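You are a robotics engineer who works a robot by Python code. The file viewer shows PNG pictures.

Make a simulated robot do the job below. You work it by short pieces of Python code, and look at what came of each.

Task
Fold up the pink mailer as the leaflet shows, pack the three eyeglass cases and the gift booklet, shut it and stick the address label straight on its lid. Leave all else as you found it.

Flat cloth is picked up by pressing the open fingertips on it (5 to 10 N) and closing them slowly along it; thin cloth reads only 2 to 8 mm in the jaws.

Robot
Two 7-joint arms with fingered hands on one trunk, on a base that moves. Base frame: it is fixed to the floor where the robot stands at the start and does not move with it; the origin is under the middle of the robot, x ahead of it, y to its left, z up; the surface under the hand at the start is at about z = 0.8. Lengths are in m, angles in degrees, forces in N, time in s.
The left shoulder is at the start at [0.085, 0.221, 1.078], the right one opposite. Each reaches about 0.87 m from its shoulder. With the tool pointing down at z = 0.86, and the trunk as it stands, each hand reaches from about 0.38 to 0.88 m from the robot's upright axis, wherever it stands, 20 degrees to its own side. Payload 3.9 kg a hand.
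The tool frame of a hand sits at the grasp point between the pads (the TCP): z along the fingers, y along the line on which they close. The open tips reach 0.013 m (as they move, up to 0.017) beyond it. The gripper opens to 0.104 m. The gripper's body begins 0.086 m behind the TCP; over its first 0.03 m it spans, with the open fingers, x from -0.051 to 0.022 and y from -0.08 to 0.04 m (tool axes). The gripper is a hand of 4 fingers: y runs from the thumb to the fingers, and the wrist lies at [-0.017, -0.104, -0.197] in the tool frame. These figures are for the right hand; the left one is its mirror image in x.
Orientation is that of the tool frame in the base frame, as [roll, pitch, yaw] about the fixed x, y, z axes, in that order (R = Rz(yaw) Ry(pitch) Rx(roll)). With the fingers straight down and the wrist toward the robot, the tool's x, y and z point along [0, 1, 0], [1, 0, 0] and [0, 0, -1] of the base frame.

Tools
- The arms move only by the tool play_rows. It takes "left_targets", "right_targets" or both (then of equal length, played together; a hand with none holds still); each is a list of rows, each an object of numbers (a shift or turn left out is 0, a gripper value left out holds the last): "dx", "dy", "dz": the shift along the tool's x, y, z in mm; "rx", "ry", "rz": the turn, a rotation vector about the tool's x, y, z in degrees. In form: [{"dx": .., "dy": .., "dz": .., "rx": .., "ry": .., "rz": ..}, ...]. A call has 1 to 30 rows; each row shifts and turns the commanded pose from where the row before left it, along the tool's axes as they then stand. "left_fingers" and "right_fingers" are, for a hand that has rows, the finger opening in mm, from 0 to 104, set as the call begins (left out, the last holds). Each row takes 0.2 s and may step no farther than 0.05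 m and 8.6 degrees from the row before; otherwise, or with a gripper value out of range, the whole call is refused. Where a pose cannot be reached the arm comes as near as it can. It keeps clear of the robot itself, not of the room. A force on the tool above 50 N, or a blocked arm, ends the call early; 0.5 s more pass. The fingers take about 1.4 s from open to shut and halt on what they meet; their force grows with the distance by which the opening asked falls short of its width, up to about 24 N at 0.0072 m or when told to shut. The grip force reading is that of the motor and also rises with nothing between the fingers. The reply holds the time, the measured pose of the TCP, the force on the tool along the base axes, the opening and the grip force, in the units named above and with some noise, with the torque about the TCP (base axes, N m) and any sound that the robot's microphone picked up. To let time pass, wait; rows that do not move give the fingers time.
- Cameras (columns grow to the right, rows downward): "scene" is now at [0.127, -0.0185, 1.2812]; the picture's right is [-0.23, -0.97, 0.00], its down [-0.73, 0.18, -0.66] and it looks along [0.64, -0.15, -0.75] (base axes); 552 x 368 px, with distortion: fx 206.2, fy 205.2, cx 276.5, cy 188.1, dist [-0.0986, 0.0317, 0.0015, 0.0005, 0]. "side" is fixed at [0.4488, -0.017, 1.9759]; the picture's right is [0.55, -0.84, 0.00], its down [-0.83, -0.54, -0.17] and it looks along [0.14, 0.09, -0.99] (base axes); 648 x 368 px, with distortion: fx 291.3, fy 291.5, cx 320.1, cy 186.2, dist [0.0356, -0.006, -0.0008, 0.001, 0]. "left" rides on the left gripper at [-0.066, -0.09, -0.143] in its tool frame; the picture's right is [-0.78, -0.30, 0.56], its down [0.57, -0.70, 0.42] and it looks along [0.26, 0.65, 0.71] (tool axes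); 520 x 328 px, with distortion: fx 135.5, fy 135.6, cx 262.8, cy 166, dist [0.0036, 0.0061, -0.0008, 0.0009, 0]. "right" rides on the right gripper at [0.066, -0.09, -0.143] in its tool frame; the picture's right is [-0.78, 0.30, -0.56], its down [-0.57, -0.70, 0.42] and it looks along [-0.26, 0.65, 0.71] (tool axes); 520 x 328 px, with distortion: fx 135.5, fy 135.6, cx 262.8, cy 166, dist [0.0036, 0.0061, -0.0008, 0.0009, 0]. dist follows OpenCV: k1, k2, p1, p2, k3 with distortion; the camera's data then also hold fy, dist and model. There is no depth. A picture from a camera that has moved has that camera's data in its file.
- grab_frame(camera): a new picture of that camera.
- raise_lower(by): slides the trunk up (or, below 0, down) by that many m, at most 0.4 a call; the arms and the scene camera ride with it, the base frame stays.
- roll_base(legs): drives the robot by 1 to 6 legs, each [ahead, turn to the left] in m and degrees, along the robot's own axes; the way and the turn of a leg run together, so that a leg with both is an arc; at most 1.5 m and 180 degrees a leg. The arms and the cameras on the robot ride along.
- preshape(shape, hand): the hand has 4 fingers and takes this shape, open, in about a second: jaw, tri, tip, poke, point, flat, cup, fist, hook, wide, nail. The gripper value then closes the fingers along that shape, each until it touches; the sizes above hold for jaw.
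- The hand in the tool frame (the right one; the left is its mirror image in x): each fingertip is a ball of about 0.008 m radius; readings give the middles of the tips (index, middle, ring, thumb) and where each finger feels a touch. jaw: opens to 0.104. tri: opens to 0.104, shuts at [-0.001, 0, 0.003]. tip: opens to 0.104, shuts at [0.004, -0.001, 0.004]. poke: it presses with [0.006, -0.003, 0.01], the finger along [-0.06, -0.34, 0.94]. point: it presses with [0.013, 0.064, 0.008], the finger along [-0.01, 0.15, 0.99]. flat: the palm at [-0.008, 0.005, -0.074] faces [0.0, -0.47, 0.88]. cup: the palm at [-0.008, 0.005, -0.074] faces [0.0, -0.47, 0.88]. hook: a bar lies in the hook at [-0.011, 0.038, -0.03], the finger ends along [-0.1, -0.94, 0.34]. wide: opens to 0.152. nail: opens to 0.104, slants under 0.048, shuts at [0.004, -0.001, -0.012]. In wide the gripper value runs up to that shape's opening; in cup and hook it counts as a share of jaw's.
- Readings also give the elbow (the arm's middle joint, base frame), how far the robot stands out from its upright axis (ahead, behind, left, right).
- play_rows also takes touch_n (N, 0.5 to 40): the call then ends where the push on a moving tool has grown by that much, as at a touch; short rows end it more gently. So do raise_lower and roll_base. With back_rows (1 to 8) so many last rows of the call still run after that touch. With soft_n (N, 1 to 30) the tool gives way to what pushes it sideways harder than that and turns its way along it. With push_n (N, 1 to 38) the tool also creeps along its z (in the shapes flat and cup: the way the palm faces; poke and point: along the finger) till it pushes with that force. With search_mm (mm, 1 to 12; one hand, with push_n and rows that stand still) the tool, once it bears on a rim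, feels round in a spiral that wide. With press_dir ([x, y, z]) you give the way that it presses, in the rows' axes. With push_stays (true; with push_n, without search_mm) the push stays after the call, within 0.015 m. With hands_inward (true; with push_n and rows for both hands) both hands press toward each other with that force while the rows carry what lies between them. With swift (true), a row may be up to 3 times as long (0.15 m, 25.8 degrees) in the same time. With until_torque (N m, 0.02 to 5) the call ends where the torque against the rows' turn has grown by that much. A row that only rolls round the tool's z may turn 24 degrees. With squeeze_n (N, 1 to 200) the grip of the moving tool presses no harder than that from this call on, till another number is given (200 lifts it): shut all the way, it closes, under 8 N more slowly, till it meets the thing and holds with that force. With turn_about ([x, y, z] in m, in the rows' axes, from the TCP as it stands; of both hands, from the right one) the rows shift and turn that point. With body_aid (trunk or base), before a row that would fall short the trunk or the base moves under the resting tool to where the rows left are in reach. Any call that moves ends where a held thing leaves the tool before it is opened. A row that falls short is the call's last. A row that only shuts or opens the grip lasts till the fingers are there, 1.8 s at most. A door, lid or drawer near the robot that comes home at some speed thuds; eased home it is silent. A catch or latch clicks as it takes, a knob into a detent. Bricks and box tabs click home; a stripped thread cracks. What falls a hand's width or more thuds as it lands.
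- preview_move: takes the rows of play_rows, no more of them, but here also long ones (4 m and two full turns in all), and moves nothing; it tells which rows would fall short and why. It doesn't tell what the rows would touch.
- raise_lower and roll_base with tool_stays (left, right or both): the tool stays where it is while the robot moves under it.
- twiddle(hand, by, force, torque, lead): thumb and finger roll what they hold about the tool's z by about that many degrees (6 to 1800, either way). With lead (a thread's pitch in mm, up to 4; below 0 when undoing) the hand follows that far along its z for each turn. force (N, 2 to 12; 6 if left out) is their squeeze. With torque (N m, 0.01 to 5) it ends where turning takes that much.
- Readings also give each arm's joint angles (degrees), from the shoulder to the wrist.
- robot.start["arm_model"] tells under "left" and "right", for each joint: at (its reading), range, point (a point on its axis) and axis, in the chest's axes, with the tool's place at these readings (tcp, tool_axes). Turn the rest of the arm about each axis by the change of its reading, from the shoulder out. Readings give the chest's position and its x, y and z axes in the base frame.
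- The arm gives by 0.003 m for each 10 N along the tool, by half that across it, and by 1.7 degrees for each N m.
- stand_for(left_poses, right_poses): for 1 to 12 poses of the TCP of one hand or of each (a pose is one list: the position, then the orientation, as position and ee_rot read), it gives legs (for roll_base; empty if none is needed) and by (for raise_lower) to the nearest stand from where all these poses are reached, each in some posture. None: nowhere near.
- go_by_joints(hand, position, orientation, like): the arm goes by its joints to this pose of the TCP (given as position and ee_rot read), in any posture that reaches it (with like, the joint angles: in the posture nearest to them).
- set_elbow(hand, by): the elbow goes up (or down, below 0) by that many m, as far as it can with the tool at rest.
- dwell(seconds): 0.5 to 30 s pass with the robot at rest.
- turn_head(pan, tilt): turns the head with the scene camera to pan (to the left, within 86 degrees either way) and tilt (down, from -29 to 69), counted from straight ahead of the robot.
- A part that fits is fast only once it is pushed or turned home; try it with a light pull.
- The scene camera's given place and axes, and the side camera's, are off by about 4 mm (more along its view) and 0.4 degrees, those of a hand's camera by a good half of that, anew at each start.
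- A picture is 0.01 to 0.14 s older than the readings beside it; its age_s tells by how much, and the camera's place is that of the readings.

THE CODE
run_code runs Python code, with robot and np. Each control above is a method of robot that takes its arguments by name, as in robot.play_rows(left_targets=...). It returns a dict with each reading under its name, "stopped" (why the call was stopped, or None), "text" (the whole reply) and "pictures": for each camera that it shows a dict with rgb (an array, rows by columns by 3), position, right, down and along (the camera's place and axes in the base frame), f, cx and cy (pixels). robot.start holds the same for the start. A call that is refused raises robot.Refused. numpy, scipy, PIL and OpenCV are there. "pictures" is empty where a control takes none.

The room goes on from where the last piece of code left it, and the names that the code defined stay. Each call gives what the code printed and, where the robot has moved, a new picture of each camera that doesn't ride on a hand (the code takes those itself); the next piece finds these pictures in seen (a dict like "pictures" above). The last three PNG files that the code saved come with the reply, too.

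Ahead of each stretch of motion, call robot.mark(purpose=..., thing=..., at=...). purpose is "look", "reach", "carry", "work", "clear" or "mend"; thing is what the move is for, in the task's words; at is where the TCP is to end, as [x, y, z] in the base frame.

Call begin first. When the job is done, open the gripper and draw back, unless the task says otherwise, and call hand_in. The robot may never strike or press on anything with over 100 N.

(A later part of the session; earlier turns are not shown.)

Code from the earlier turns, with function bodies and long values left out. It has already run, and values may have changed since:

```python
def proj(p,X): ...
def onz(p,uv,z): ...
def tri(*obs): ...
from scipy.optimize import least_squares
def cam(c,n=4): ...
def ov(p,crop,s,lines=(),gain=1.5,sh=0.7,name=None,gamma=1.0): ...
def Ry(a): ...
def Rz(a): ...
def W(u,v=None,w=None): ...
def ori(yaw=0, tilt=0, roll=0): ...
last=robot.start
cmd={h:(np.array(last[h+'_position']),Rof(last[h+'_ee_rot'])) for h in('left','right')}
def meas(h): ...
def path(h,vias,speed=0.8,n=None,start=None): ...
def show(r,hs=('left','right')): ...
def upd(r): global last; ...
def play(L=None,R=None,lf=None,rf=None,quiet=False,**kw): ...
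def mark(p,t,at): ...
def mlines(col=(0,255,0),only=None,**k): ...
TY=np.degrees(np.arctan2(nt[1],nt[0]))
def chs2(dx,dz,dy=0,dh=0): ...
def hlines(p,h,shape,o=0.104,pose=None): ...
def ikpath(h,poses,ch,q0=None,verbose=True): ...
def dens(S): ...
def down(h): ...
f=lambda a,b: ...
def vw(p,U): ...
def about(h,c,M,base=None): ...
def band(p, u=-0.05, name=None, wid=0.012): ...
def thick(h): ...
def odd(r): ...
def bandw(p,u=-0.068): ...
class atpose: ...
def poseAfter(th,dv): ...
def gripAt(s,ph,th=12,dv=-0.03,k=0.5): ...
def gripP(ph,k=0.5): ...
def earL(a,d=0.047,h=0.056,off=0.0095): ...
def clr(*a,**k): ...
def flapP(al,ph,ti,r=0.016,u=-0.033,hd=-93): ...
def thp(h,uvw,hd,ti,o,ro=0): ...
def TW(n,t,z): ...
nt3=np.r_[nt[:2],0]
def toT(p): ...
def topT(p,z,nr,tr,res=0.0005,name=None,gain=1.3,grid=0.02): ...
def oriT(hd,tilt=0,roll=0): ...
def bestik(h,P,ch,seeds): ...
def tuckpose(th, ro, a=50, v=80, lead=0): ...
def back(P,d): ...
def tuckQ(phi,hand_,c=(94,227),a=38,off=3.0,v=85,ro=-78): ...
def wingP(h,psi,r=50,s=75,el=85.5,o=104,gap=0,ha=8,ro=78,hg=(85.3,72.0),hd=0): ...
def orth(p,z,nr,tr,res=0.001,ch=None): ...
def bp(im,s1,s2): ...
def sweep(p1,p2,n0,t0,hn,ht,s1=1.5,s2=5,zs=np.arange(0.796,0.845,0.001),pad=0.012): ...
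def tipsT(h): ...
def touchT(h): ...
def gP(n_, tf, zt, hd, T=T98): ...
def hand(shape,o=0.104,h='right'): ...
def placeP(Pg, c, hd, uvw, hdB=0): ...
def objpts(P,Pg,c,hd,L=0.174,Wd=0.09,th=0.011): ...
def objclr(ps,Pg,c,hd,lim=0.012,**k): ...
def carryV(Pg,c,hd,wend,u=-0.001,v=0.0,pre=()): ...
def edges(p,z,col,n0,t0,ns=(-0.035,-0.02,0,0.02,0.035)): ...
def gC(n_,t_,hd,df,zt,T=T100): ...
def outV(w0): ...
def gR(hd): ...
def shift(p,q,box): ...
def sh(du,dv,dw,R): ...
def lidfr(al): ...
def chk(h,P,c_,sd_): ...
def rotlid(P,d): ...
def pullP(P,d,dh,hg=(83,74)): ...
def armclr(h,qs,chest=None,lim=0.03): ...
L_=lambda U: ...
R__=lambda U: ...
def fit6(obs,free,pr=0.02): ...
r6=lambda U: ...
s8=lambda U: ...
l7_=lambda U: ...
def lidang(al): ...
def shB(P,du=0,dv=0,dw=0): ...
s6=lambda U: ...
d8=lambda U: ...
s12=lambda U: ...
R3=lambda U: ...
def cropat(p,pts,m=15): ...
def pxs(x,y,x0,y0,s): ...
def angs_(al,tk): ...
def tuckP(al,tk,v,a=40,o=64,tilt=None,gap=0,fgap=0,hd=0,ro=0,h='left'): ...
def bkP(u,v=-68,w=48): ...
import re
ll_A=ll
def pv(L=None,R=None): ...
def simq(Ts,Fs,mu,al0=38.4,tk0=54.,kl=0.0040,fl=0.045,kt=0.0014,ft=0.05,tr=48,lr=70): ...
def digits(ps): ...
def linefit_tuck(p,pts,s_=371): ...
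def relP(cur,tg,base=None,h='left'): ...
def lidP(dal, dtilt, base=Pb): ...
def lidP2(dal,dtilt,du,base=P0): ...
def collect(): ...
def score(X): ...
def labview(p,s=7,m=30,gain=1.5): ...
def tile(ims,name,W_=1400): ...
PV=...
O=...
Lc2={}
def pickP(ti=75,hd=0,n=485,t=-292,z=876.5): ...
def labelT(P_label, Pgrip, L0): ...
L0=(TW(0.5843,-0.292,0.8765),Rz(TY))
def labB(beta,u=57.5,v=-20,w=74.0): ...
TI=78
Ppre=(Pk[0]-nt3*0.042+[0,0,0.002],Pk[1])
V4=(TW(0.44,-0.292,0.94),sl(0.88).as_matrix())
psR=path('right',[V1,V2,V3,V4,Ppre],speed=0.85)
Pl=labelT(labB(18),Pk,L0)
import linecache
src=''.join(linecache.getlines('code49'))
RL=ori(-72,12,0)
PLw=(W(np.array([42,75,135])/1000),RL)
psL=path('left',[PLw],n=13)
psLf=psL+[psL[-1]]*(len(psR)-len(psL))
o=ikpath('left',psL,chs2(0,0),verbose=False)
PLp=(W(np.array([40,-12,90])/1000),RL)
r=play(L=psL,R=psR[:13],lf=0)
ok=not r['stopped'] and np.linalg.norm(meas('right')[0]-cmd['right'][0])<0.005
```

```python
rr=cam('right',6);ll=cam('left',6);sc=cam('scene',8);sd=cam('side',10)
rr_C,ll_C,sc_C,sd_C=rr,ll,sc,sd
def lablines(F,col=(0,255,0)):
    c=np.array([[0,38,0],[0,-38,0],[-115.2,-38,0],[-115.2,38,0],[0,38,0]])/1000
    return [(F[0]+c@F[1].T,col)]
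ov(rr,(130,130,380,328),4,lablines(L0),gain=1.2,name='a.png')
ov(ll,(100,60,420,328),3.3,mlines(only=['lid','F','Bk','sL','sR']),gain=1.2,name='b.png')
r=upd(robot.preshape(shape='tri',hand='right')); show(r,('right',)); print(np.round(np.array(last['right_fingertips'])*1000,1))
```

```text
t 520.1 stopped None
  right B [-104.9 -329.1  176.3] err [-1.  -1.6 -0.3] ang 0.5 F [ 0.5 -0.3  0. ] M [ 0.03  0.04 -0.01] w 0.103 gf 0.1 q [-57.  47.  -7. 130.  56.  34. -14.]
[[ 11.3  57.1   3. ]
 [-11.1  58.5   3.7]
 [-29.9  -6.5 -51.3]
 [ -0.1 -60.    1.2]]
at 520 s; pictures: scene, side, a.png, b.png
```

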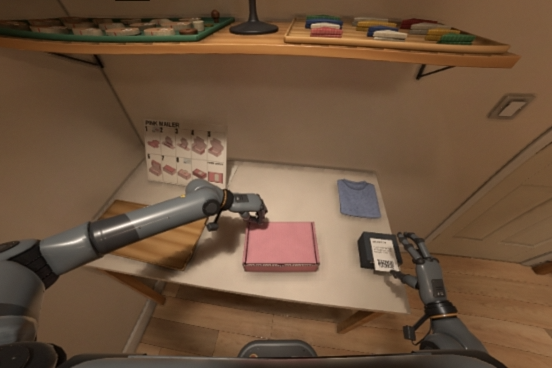

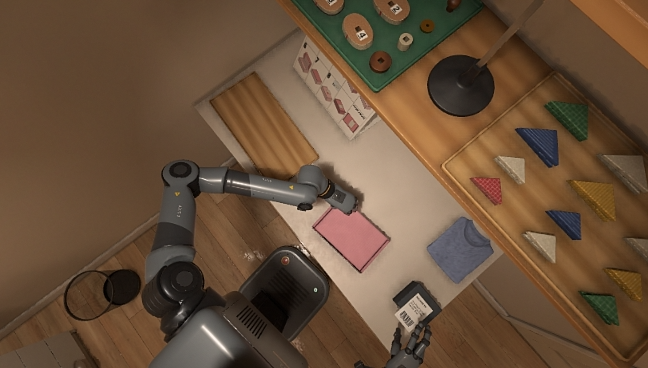

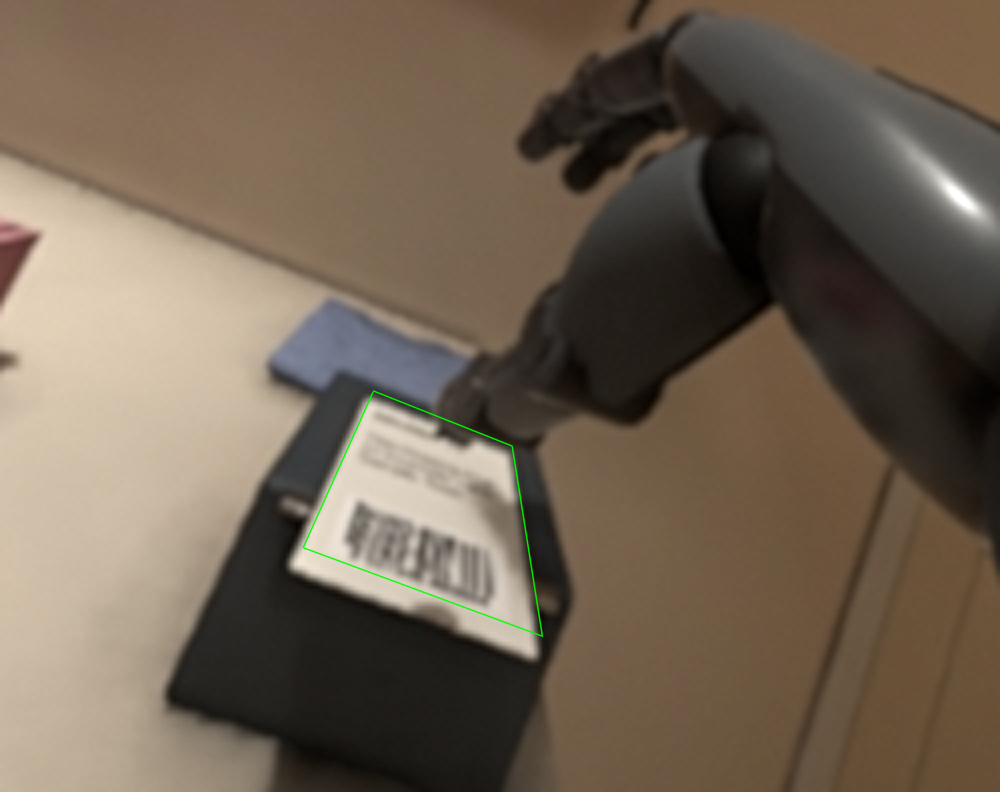

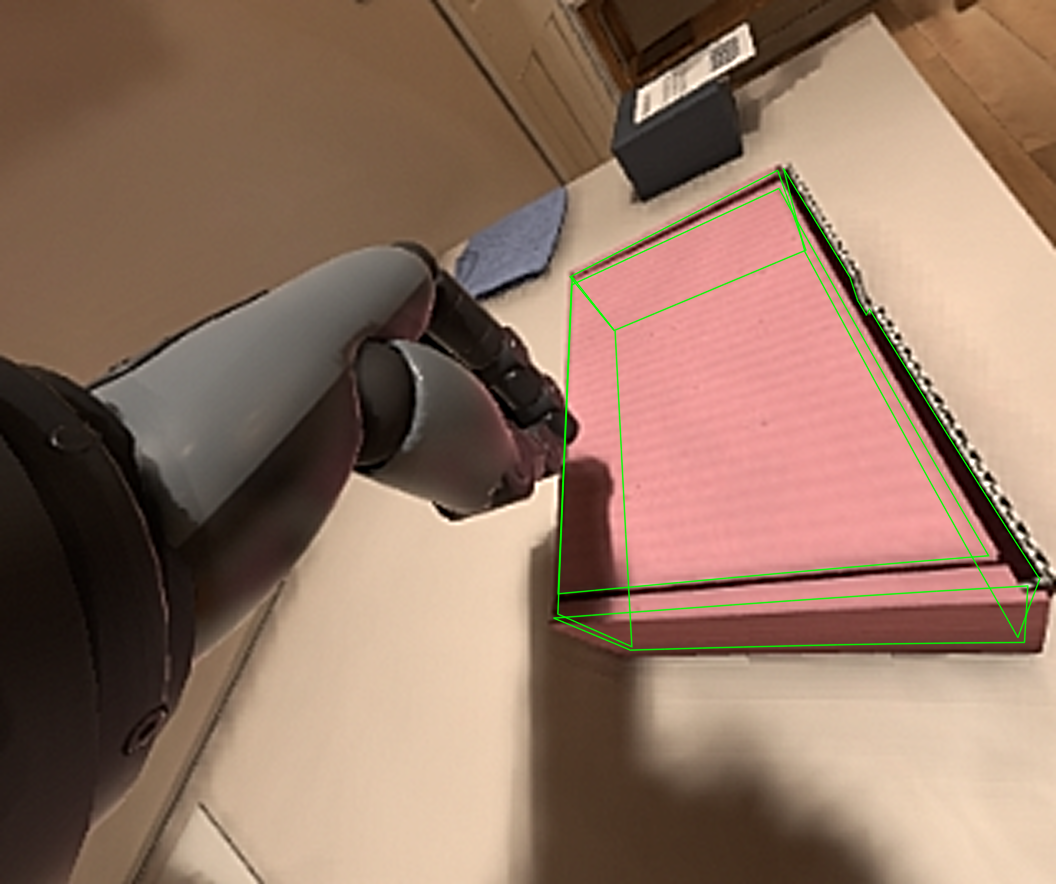

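```python
ims=[]
for k,p,s,m in (('rr',rr_C,7,12),('ll',ll_C,12,10),('sc',sc_C,13,6),('sd',sd_C,12,6)):
    c=[int(v) for v in cropat(p,list(Lc2.values()),m)]; im=ov(p,c,s,[],gain=1.15,sh=0.4); print(k,c,s,im.shape); ims.append(im)
tile(ims[:2],'a.png'); tile(ims[2:],'b.png')
```

```text
rr [192, 215, 277, 300] 7 (595, 595, 3)
ll [282, 56, 339, 107] 12 (612, 684, 3)
sc [363, 232, 405, 278] 13 (598, 546, 3)
sd [387, 286, 439, 338] 12 (624, 624, 3)
at 520 s; pictures: a.png, b.png
```

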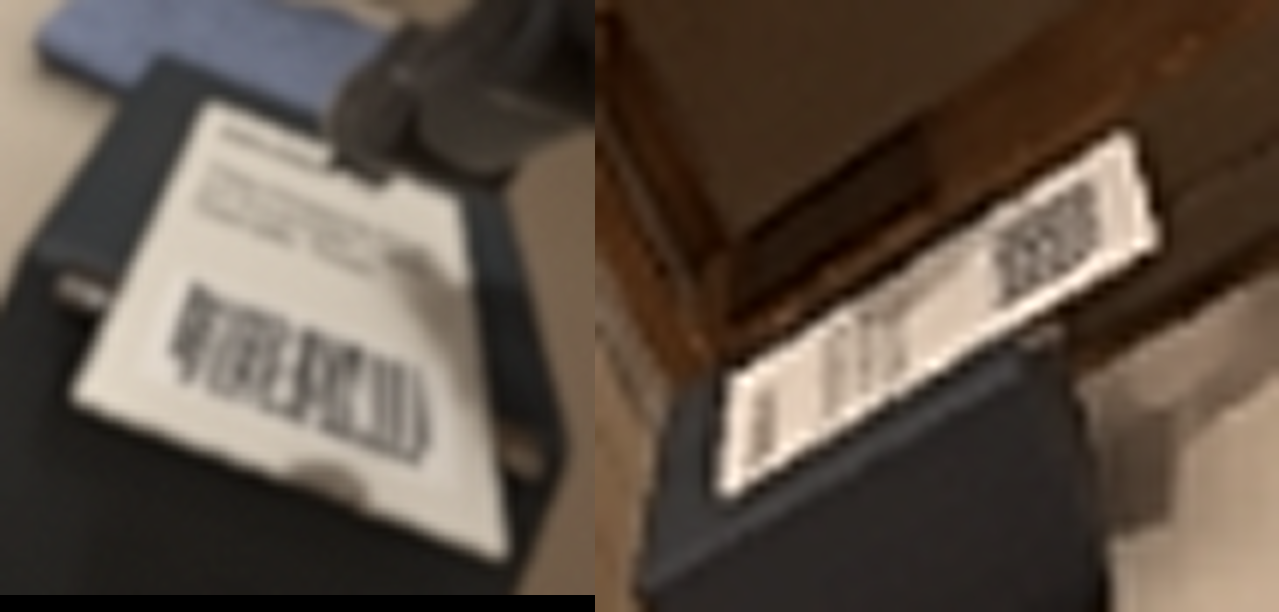

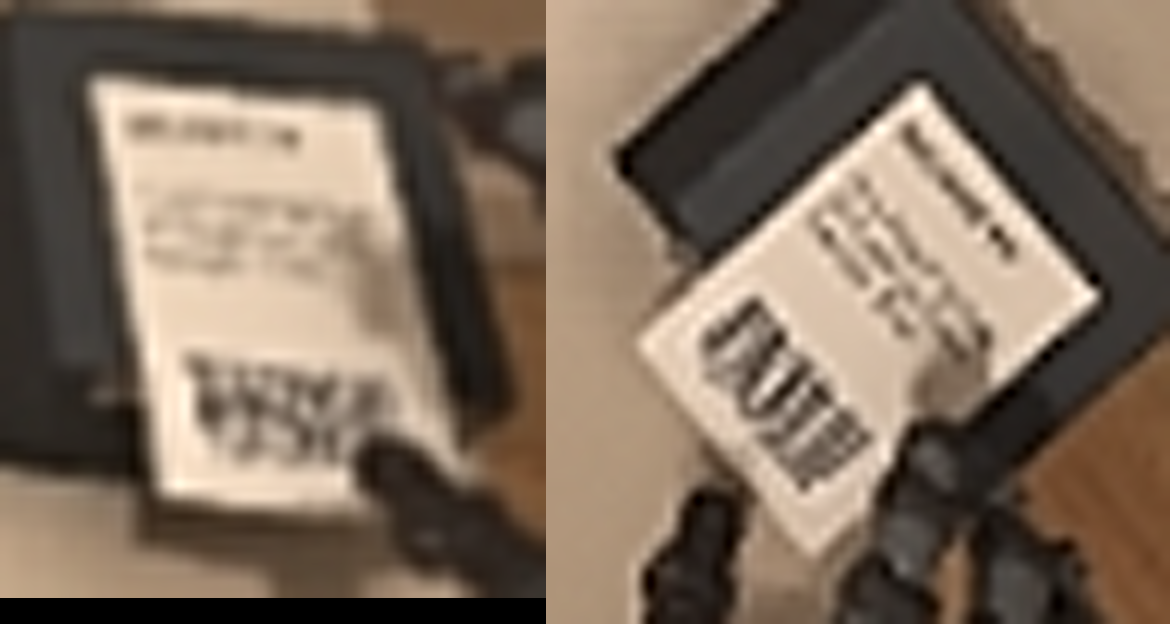

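```python
PV.update({'rr':(rr_C,192,215,7),'ll':(ll_C,282,56,12),'sc':(sc_C,363,232,13),'sdC':(sd_C,387,286,12)})
O2={'BL':dict(rr=(205,99),ll=(720-595,498),sc=(87,77),sdC=(920-546,82)),
'BR':dict(rr=(458,197),ll=(727-595,375),sc=(378,100),sdC=(1102-546,296)),
'FR':dict(rr=(509,562),ll=(1127-595,128),sdC=(812-546,560)),
'FL':dict(rr=(69,402),ll=(1160-595,245),sc=(160,497),sdC=(635-546,343))}
for k in O2:
    X,res=tri(*[(PV[n][0],pxs(*q,*PV[n][1:])) for n,q in O2[k].items()])
    d={**O[k],**O2[k]}
    # weighted by angular residual
    f=lambda x: np.concatenate([(proj(PV[n][0],x)-pxs(*q,*PV[n][1:]))*(1.0 if n in O2[k] else 0.6) for n,q in d.items()])
    s=least_squares(f,X); Lc2[k]=s.x
    print(k,'new only',np.round(toT(X)*1000,1),[r_.tolist() for r_ in res],'all',np.round(toT(s.x)*1000,1))
X,res=tri((rr_C,pxs(58,287,192,215,7)),(sc_C,pxs(92,393,363,232,13)),(ll_A,pxs(305,368,369,24,6))); print('bar left end',np.round(toT(X)*1000,1),res)
for nm,q in (('front bottom left',(168,697)),): print(nm,np.round(toT(onz(rr_C,pxs(*q,130,130,4),0.8005))*1000,1))
print(rr_C['position'],toT(rr_C['position']))
```

```text
BL new only [ 584.7 -252.6  876.1] [[1.4, -1.6], [0.2, 0.5], [0.2, 0.9], [0.1, -0.6]] all [ 583.7 -252.9  875.3]
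BR new only [ 585.9 -330.9  876.7] [[1.0, -2.0], [0.5, 0.5], [-0.1, 0.9], [0.6, -0.4]] all [ 584.8 -331.2  875.8]
FR new only [ 469.2 -331.6  873.8] [[1.1, -3.6], [1.0, 0.6], [0.2, 0.1]] all [ 468.4 -332.1  872. ]
FL new only [ 469.8 -254.   873.8] [[3.0, -3.6], [0.5, 0.5], [0.1, 0.9], [0.0, -0.5]] all [ 468.  -253.4  872.9]
bar left end [ 500.1 -242.8  869.9] [array([ 2.5, -2.6]), array([ 0., -0.]), array([0.1, 2.3])]
front bottom left [ 500.  -234.2  800.5]
[ 0.2086 -0.3323  0.993 ] [ 0.299  -0.2541  0.993 ]
at 520 s; pictures: none, as the robot has not moved
```

```python
Pk=pickP(TI,n=485,t=-292.5,z=874.5); Ppre=(Pk[0]-nt3*0.036,Pk[1])
ps=path('right',[V4,Ppre],speed=0.7); print(len(ps))
s=clr('right',ps,'tri',0.04,lim=0.015); s2=clr('right',ps[:3],'tri',0.104,lim=0.015)
if pv(R=ps) and not re.search(r', -\d',s+s2):
    mark('reach','address label',Ppre[0])
    r=play(R=ps+[ps[-1]],rf=36)
    print(np.round(tipsT('right'),1))
    rr=cam('right',6);ll=cam('left',6);sc=cam('scene',8);sd=cam('side',10)
    L0=(TW(0.5843,-0.2925,0.875),Rz(TY))
    ov(rr,(130,110,380,328),4,lablines(L0)+hlines(rr,'right','tri',0.036)[-10:],gain=1.4,name='a.png')
    ov(ll,(280,35,360,115),12,lablines(L0),gain=1.3,name='b.png')
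    ov(sc,(360,230,430,300),12,lablines(L0),gain=1.3,name='c.png')
```

```text
5
    right clear
    right clear
  pv: every row is in reach
t 521.8 stopped None
  left B [ 41.7  75.2 133.9] err [-0.3  0.2 -1.1] ang 1.4 F [0.2 0.2 0.1] M [0.01 0.02 0.  ] w 0.0 gf 23.9 q [ 38.  59. -59. 112.  83. -35. -26.]
  right B [-139.4 -333.8   73.5] err [-1.9 -0.3  0.8] ang 0.3 F [-0.2  0.4  0.2] M [-0.04  0.    0.  ] w 0.0348 gf 0.0 q [-38.  31. -26.  92.  39.  75. -20.]
  > right joints allow a turn about the tool's z of: [150.0, -320.0]
[[ 452.8 -284.7  898.5]
 [ 450.9 -303.5  898.8]
 [ 389.  -323.1  881.7]
 [ 441.  -292.9  852.2]]
at 522 s; pictures: scene, side, a.png, b.png, c.png
```

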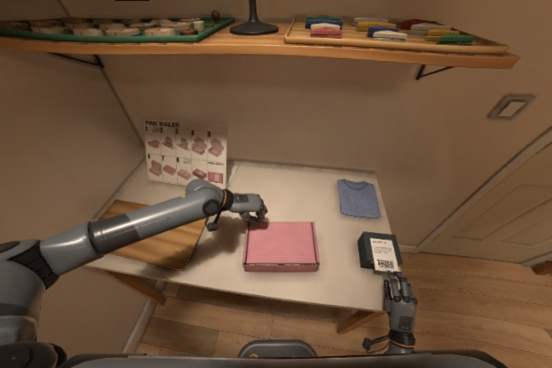

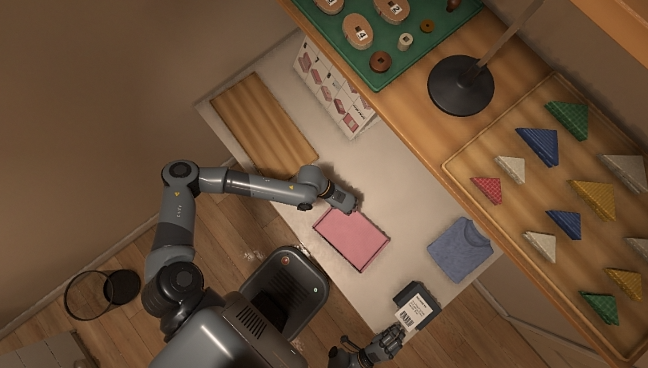

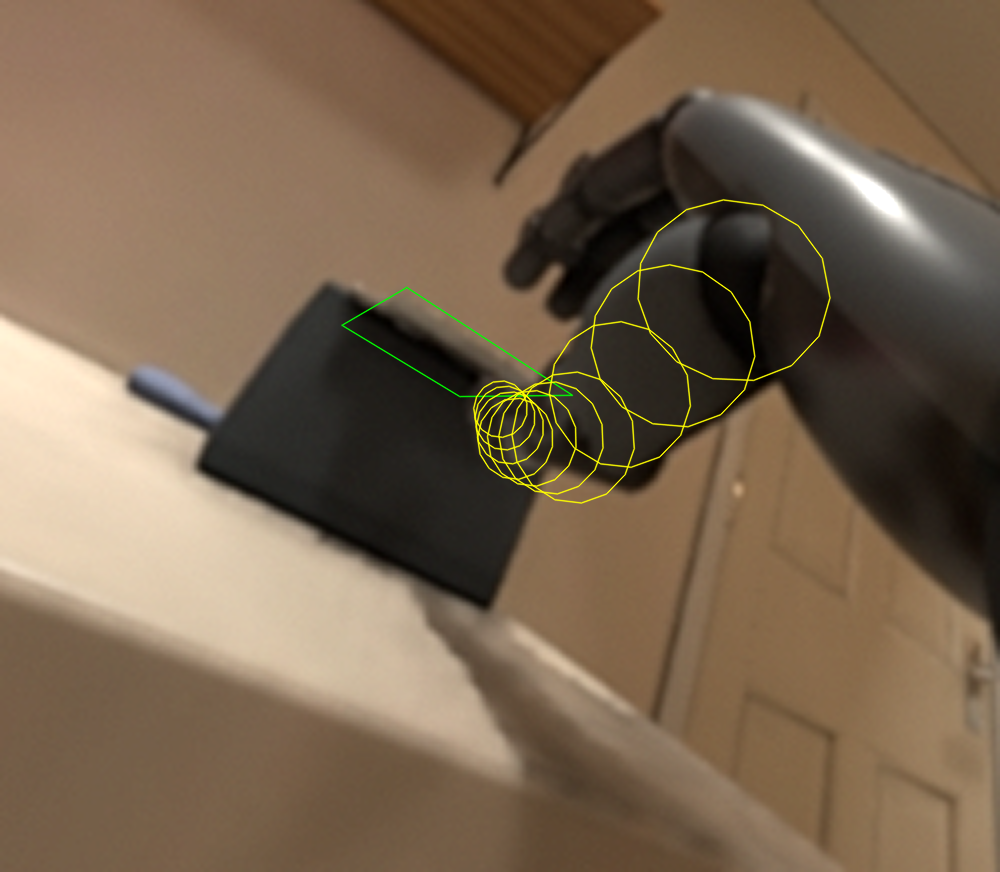

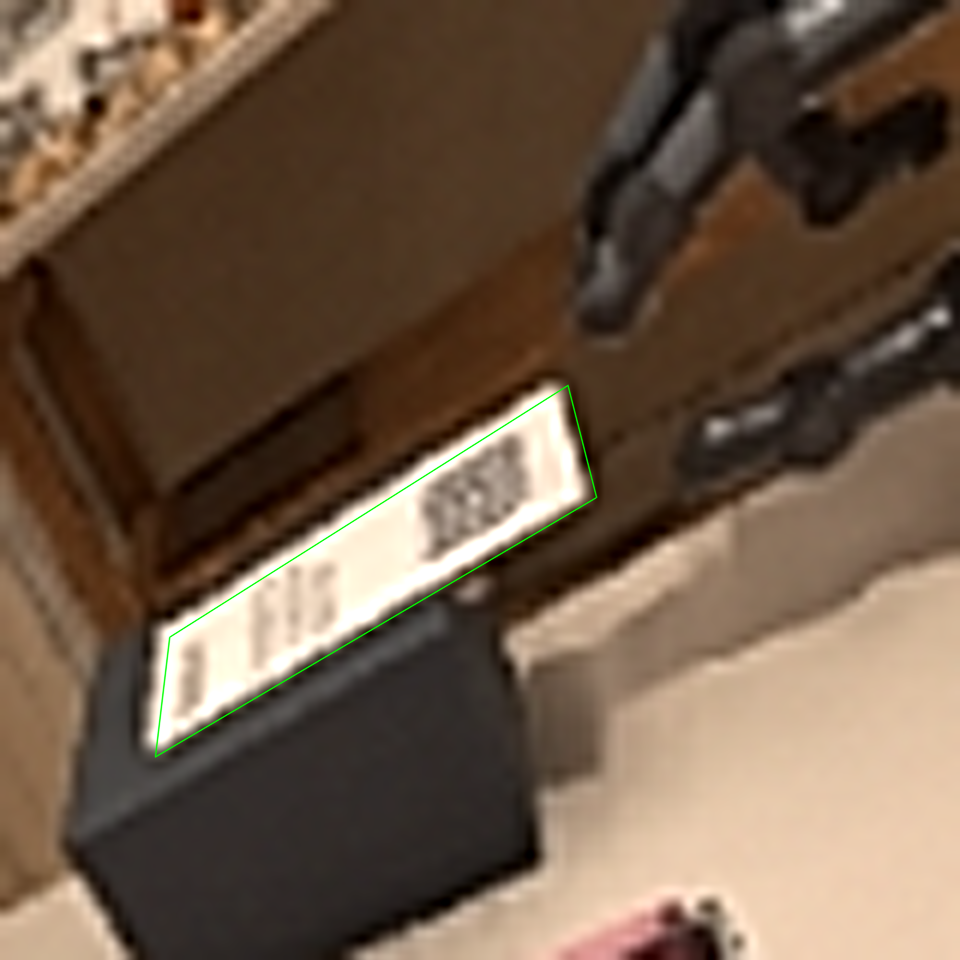

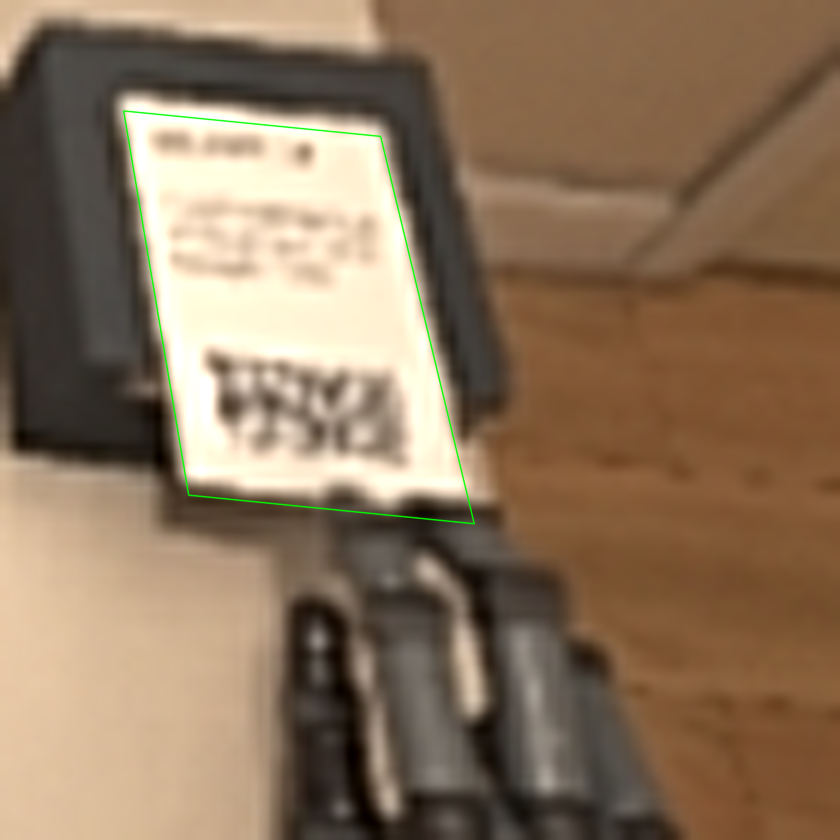

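```python
Pk=pickP(TI,n=486,t=-292,z=874.3)
ps=path('right',[Pk],n=5)
mark('reach','address label',Pk[0])
r=play(R=ps,touch_n=5,quiet=True); print(r['stopped'],np.round(tipsT('right'),1),last.get('right_touch'))
if not r['stopped']:
    r=play(R=[cmd['right']]*4,rf=0,squeeze_n=16)
    print(np.round(tipsT('right'),1)); 
    rr=cam('right',6);ll=cam('left',6);sc=cam('scene',8);sd=cam('side',10)
    ov(rr,(180,130,340,280),6,lablines(L0),gain=1.8,name='a.png')
    ov(ll,(280,35,360,115),12,lablines(L0),gain=1.2,name='b.png')
    ov(sd,(380,280,445,350),13,lablines(L0),gain=1.2,name='c.png')
```

```text
None [[ 490.9 -284.8  901. ]
 [ 490.7 -304.4  900.9]
 [ 426.5 -323.5  881.1]
 [ 478.9 -293.   849. ]] [None, None, None, [0.0032, -0.0571, 0.0038]]
t 526.4 stopped None
  left B [ 41.9  75.2 133.8] err [-0.1  0.2 -1.2] ang 1.4 F [-0.2  0.2 -0.4] M [-0.01  0.03 -0.03] w 0.0 gf 23.4 q [ 38.  59. -59. 112.  83. -35. -26.]
  right B [-100.3 -340.4   74.3] err [ 0.4 -2.4  1.8] ang 0.4 F [ 1.  -0.4  2.9] M [-0.12 -0.07 -0.04] w 0.0002 gf 16.0 q [-33.  31. -26.  91.  42.  72. -21.]
  > left_mean force: [0.02, -0.04, 0.04]
  > right_mean force: [-0.2, 0.27, 0.62]
  > right_touch: [[0.0063, 0.0001, 0.0038], [-0.0119, -0.0007, 0.0045], -, [0.0004, -0.0015, 0.0018]]
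  > right joints allow a turn about the tool's z of: [150.0, -320.0]
[[ 487.3 -287.2  883. ]
 [ 487.9 -305.7  881.5]
 [ 421.5 -324.5  883.3]
 [ 484.4 -294.6  870.9]]
at 526 s; pictures: scene, side, a.png, b.png, c.png
```

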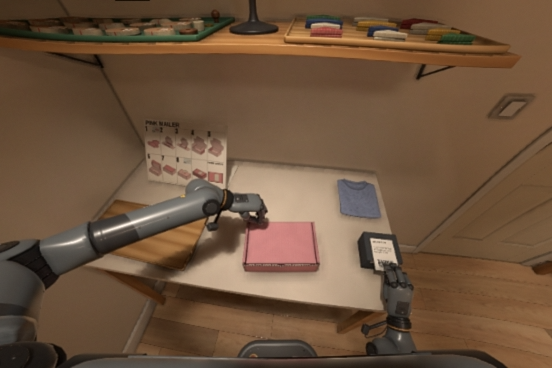

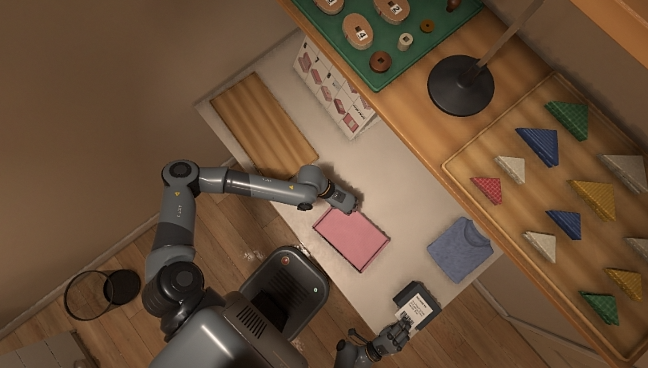

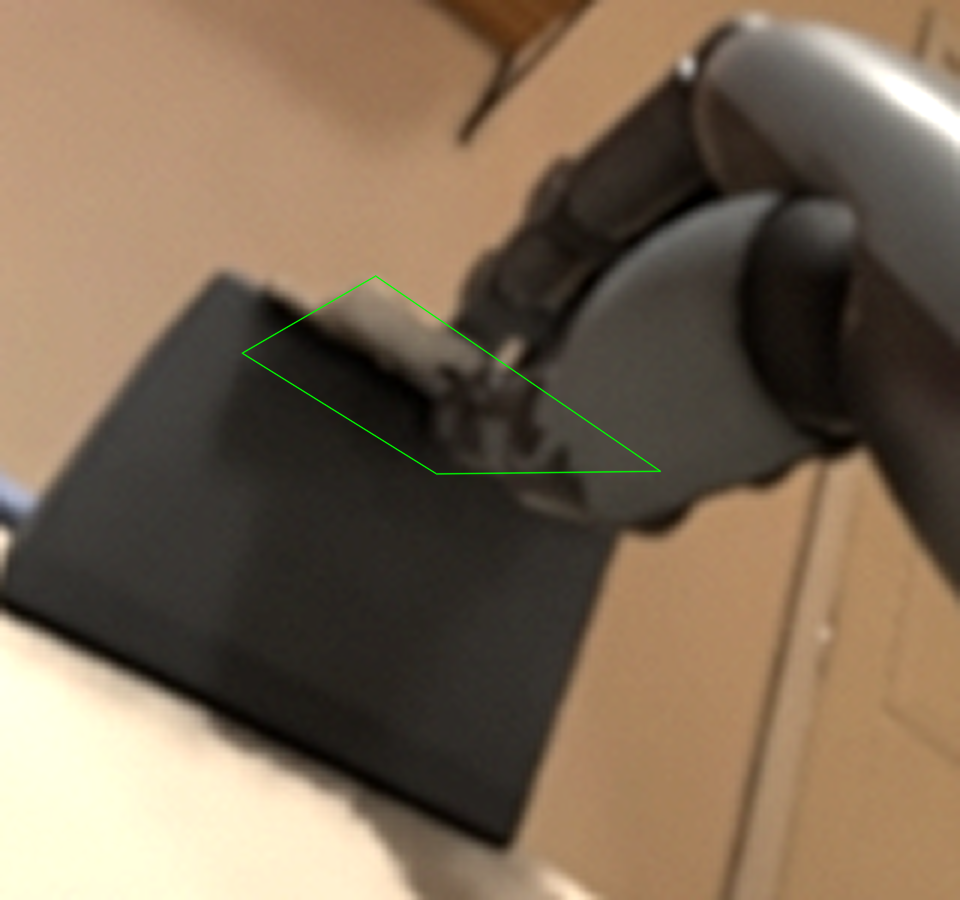

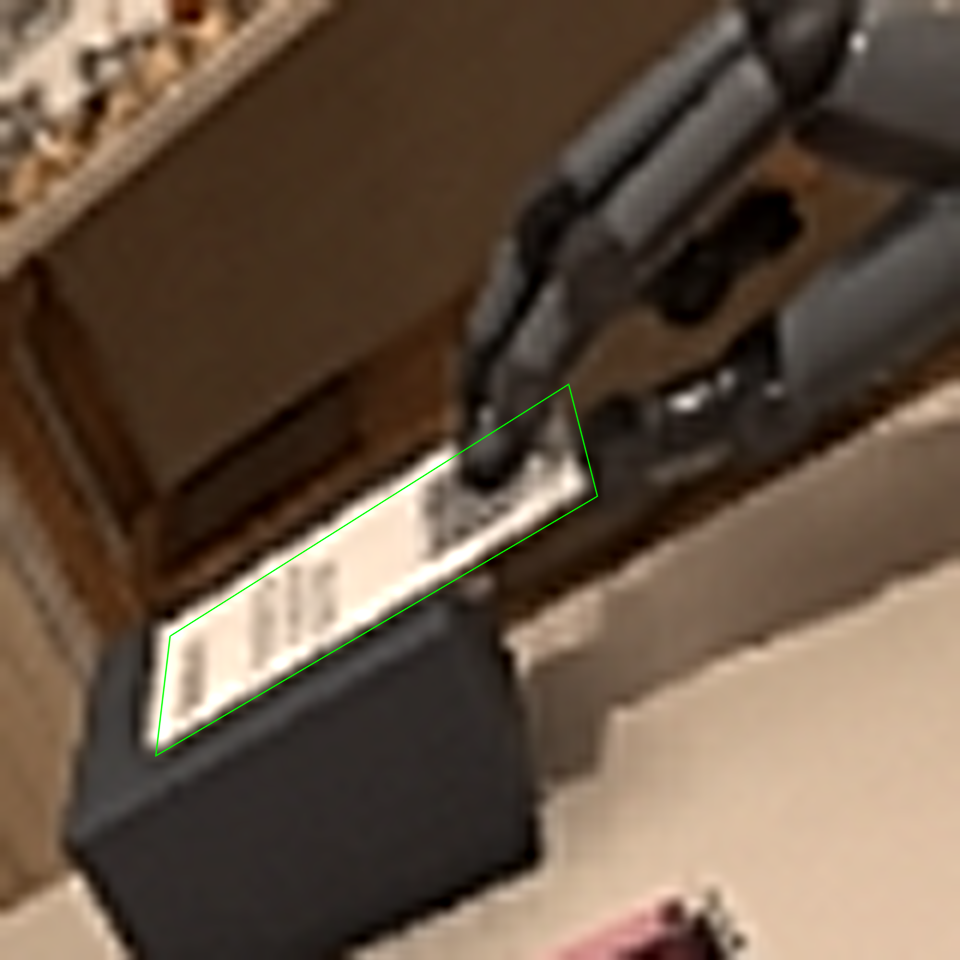

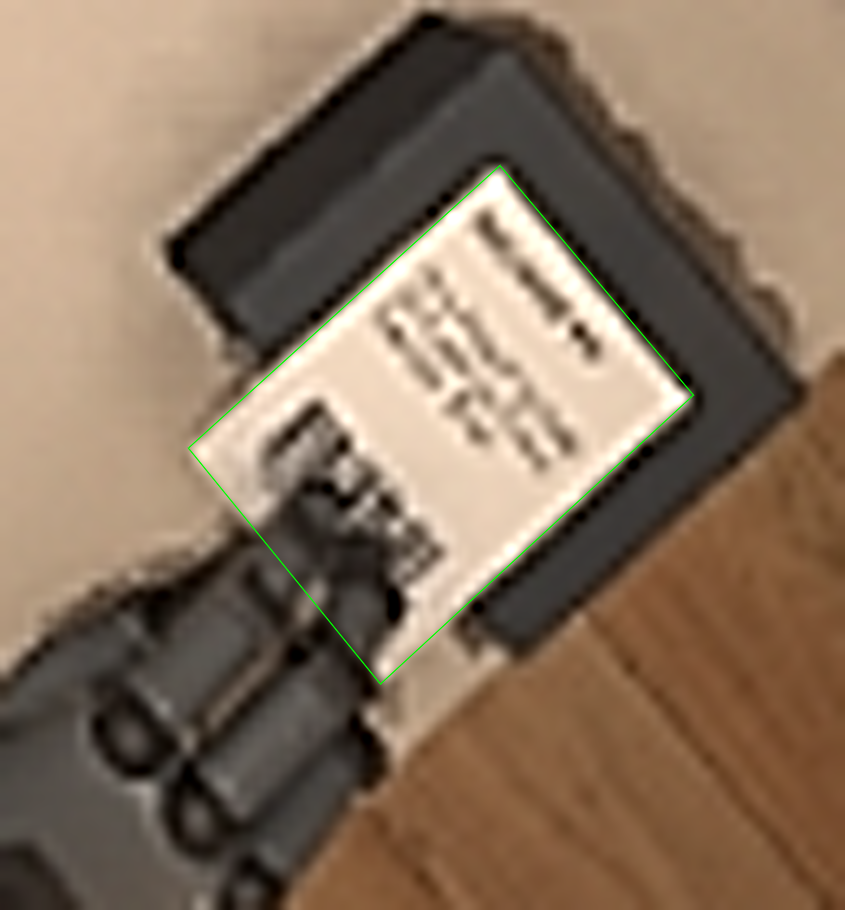

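```python
Pg=cmd['right']; Pgm=meas('right')
L0=(TW(0.5843,-0.2925,0.876),Rz(TY))
def labT(beta,dz=0,dn=0): return (L0[0]+nt3*dn+[0,0,dz],Rz(TY)@Ry(beta))
vias=[labelT(labT(b),Pg,L0) for b in (4,8,12,16)]
ps=path('right',vias,n=6)
mark('carry','address label',ps[-1][0])
r=play(R=ps+[ps[-1]]*2,touch_n=8)
print(np.round(tipsT('right'),1))
rr=cam('right',6);ll=cam('left',6);sc=cam('scene',8);sd=cam('side',10)
ov(rr,(180,130,340,280),6,lablines(labT(16)),gain=1.8,name='a.png')
ov(ll,(280,30,360,110),12,lablines(labT(16)),gain=1.2,name='b.png')
ov(sd,(380,280,445,350),13,lablines(labT(16)),gain=1.2,name='c.png')
```

```text
t 528.3 stopped None
  left B [ 41.8  74.9 133.8] err [-0.2 -0.1 -1.2] ang 1.4 F [ 0.  -0.8 -0.1] M [0.01 0.   0.01] w 0.0 gf 24.0 q [ 38.  59. -59. 112.  83. -35. -26.]
  right B [ -98.6 -338.9  101.3] err [-1.6 -0.4  0.8] ang 0.3 F [0.2 0.2 0.7] M [ 0.    0.03 -0.01] w 0.0002 gf 16.3 q [-46.  33. -17. 114.  51.  45. -30.]
  > left_mean force: [0.24, 0.29, 0.38]
  > right_mean force: [-0.05, -0.55, -0.29]
  > right_touch: [[0.0081, 0.0014, 0.0029], [-0.0106, -0.0013, 0.0029], -, [-0.0012, -0.0004, 0.0032]]
  > right joints allow a turn about the tool's z of: [100.0, -320.0]
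[[ 490.3 -285.4  908.8]
 [ 490.  -304.2  905.7]
 [ 426.6 -323.2  929.5]
 [ 484.  -292.9  898.2]]
at 528 s; pictures: scene, side, a.png, b.png, c.png
```

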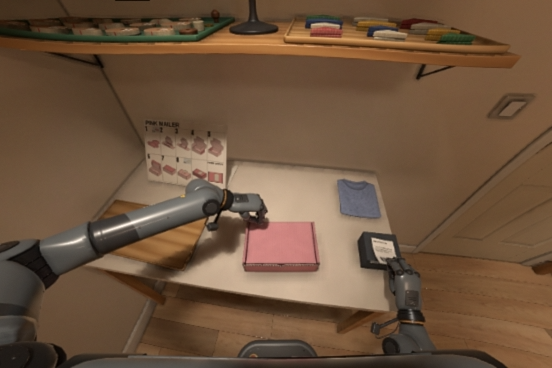

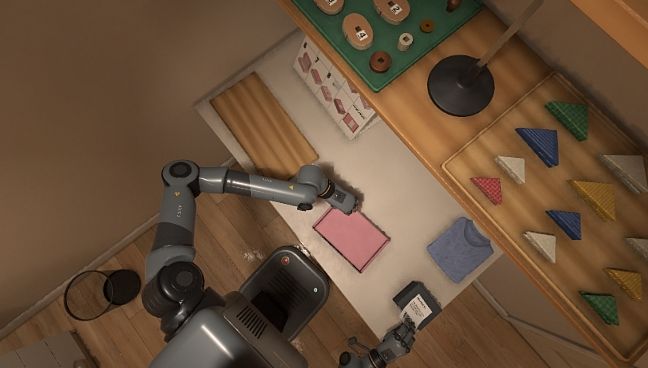

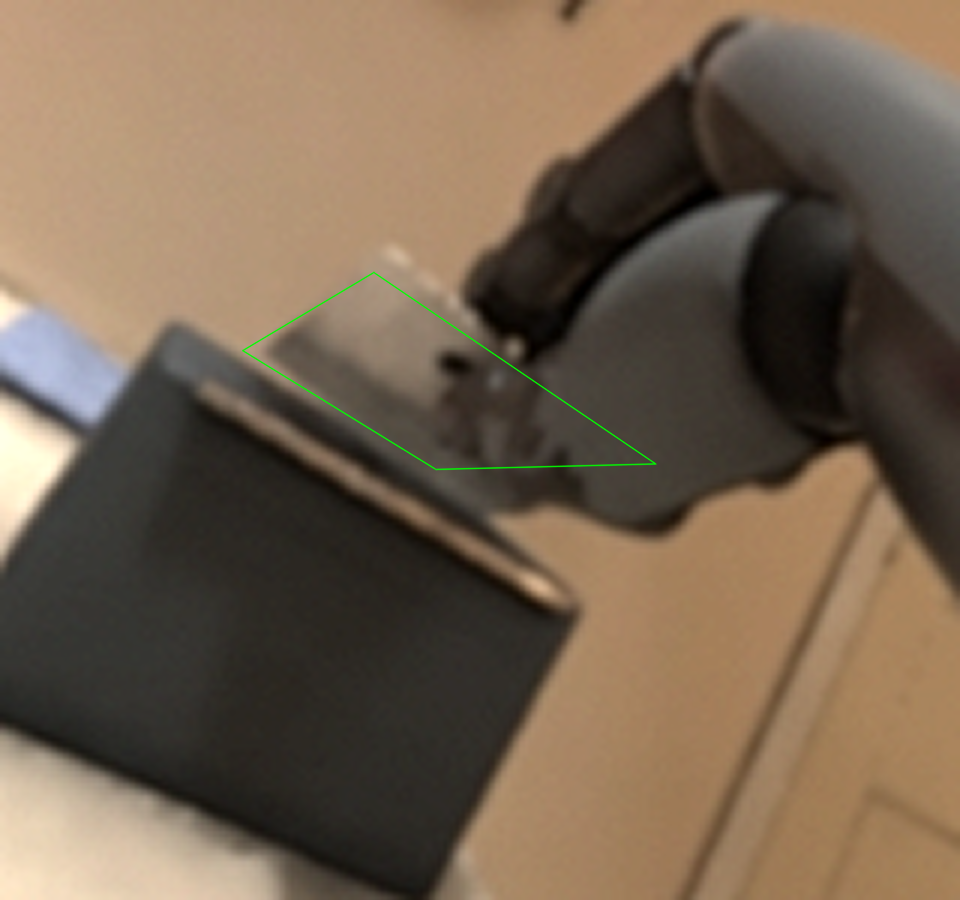

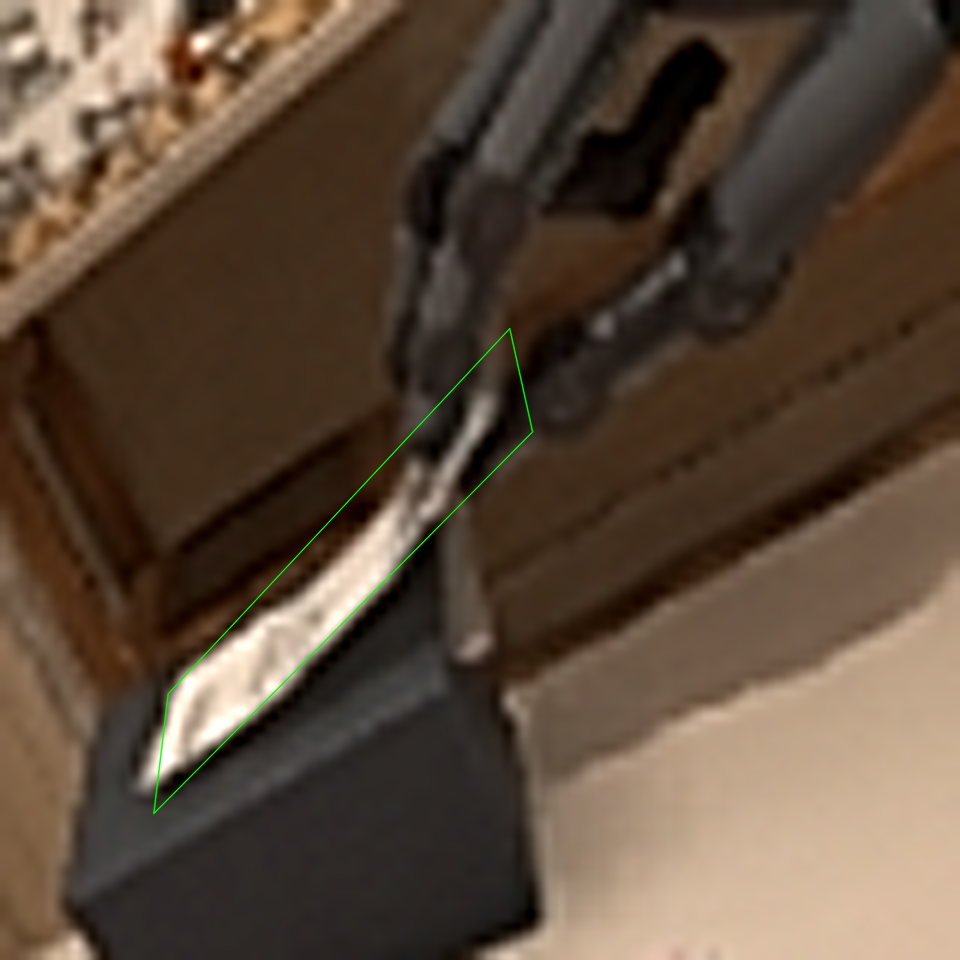

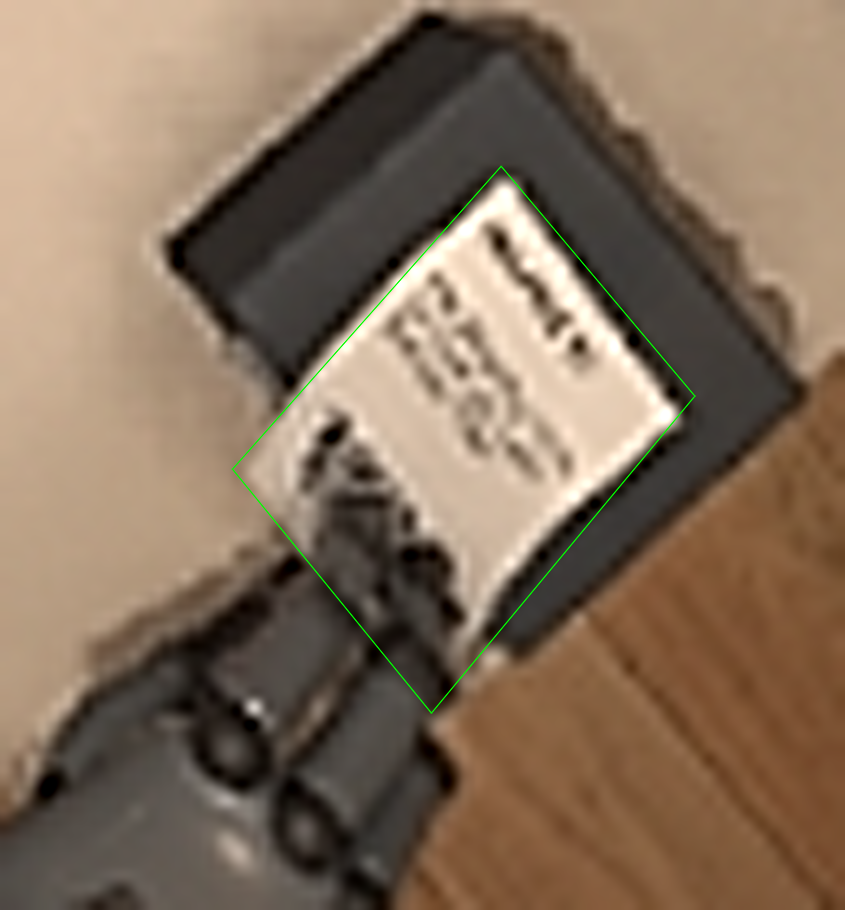

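```python
P0=cmd['right']
Va=(P0[0]+[0,0,0.045]-nt3*0.004,oriT(0,64,0))
Vb=(TW(0.485,-0.235,0.985),oriT(2,66,0))
Ph=(W(np.array([-36,-20,168])/1000),ori(0,66,0))
Vc=(W(np.array([-50,-120,184])/1000),ori(-2,66,0))
ps=path('right',[Va,Vb,Vc,Ph],speed=0.6); print(len(ps))
s=clr('right',ps,'tri',0.0,lim=0.02,other=('left','jaw',0.0,cmd['left']))
o=ikpath('right',ps,chs2(0,0),verbose=False); print([np.round(q).astype(int).tolist() for q,e in o[::3]],max(e for q,e in o))
ok=pv(R=ps)
```

```text
15
    right ('thumb', 'label') [(0, 15)]
[[-27, 69, -46, 120, 85, 75, -44], [-30, 75, -43, 132, 87, 77, -50], [-28, 60, -44, 135, 82, 67, -62], [-24, 44, -47, 132, 79, 58, -73], [-13, 33, -58, 125, 81, 61, -82]] 7.182520978404872e-05
  pv: every row is in reach
at 528 s; pictures: scene, side
```

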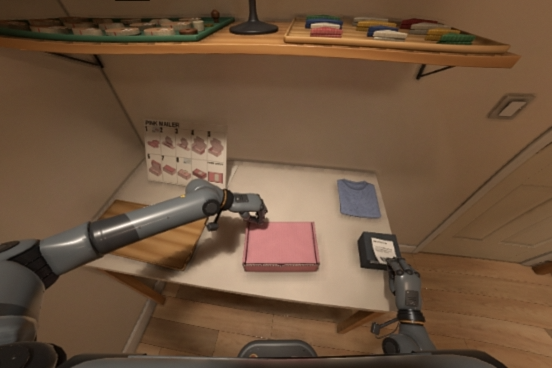

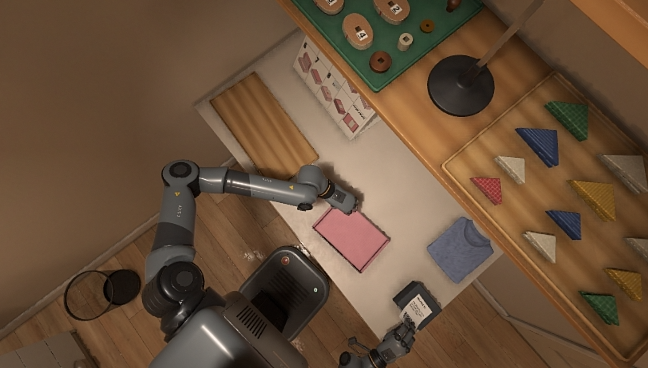

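```python
psC=ps
mark('carry','address label',Ph[0])
r=play(R=psC[:6],touch_n=None) if False else play(R=psC[:6])
print(np.round(tipsT('right'),1))
rr=cam('right',6);ll=cam('left',6);sc=cam('scene',8);sd=cam('side',10)
ov(rr,(150,120,350,300),5,[],gain=1.6,name='a.png')
ov(ll,(250,0,370,110),9,[],gain=1.2,name='b.png')
ov(sd,(360,265,445,350),11,[],gain=1.2,name='c.png')
```

```text
t 530.0 stopped None
  left B [ 42.3  75.9 134.5] err [ 0.3  0.9 -0.5] ang 1.4 F [-0.8 -0.2 -0.1] M [ 0.03 -0.02 -0.05] w 0.0 gf 23.8 q [ 38.  59. -59. 112.  83. -35. -26.]
  right B [ -83.6 -249.2  183.2] err [-0.7 -0.2  0.4] ang 0.5 F [0.6 0.3 0. ] M [ 0.02 -0.01  0.01] w 0.0002 gf 16.7 q [-50.  27. -22. 131.  48.  38. -42.]
  > right_touch: [[0.0081, 0.001, 0.003], [-0.0108, -0.002, 0.0032], -, [-0.0009, -0.0013, 0.0031]]
  > right joints allow a turn about the tool's z of: [60.0, -140.0]
[[ 492.2 -194.3  991. ]
 [ 493.1 -213.   988. ]
 [ 429.1 -235.2 1007. ]
 [ 487.1 -202.   980.1]]
at 530 s; pictures: scene, side, a.png, b.png, c.png
```

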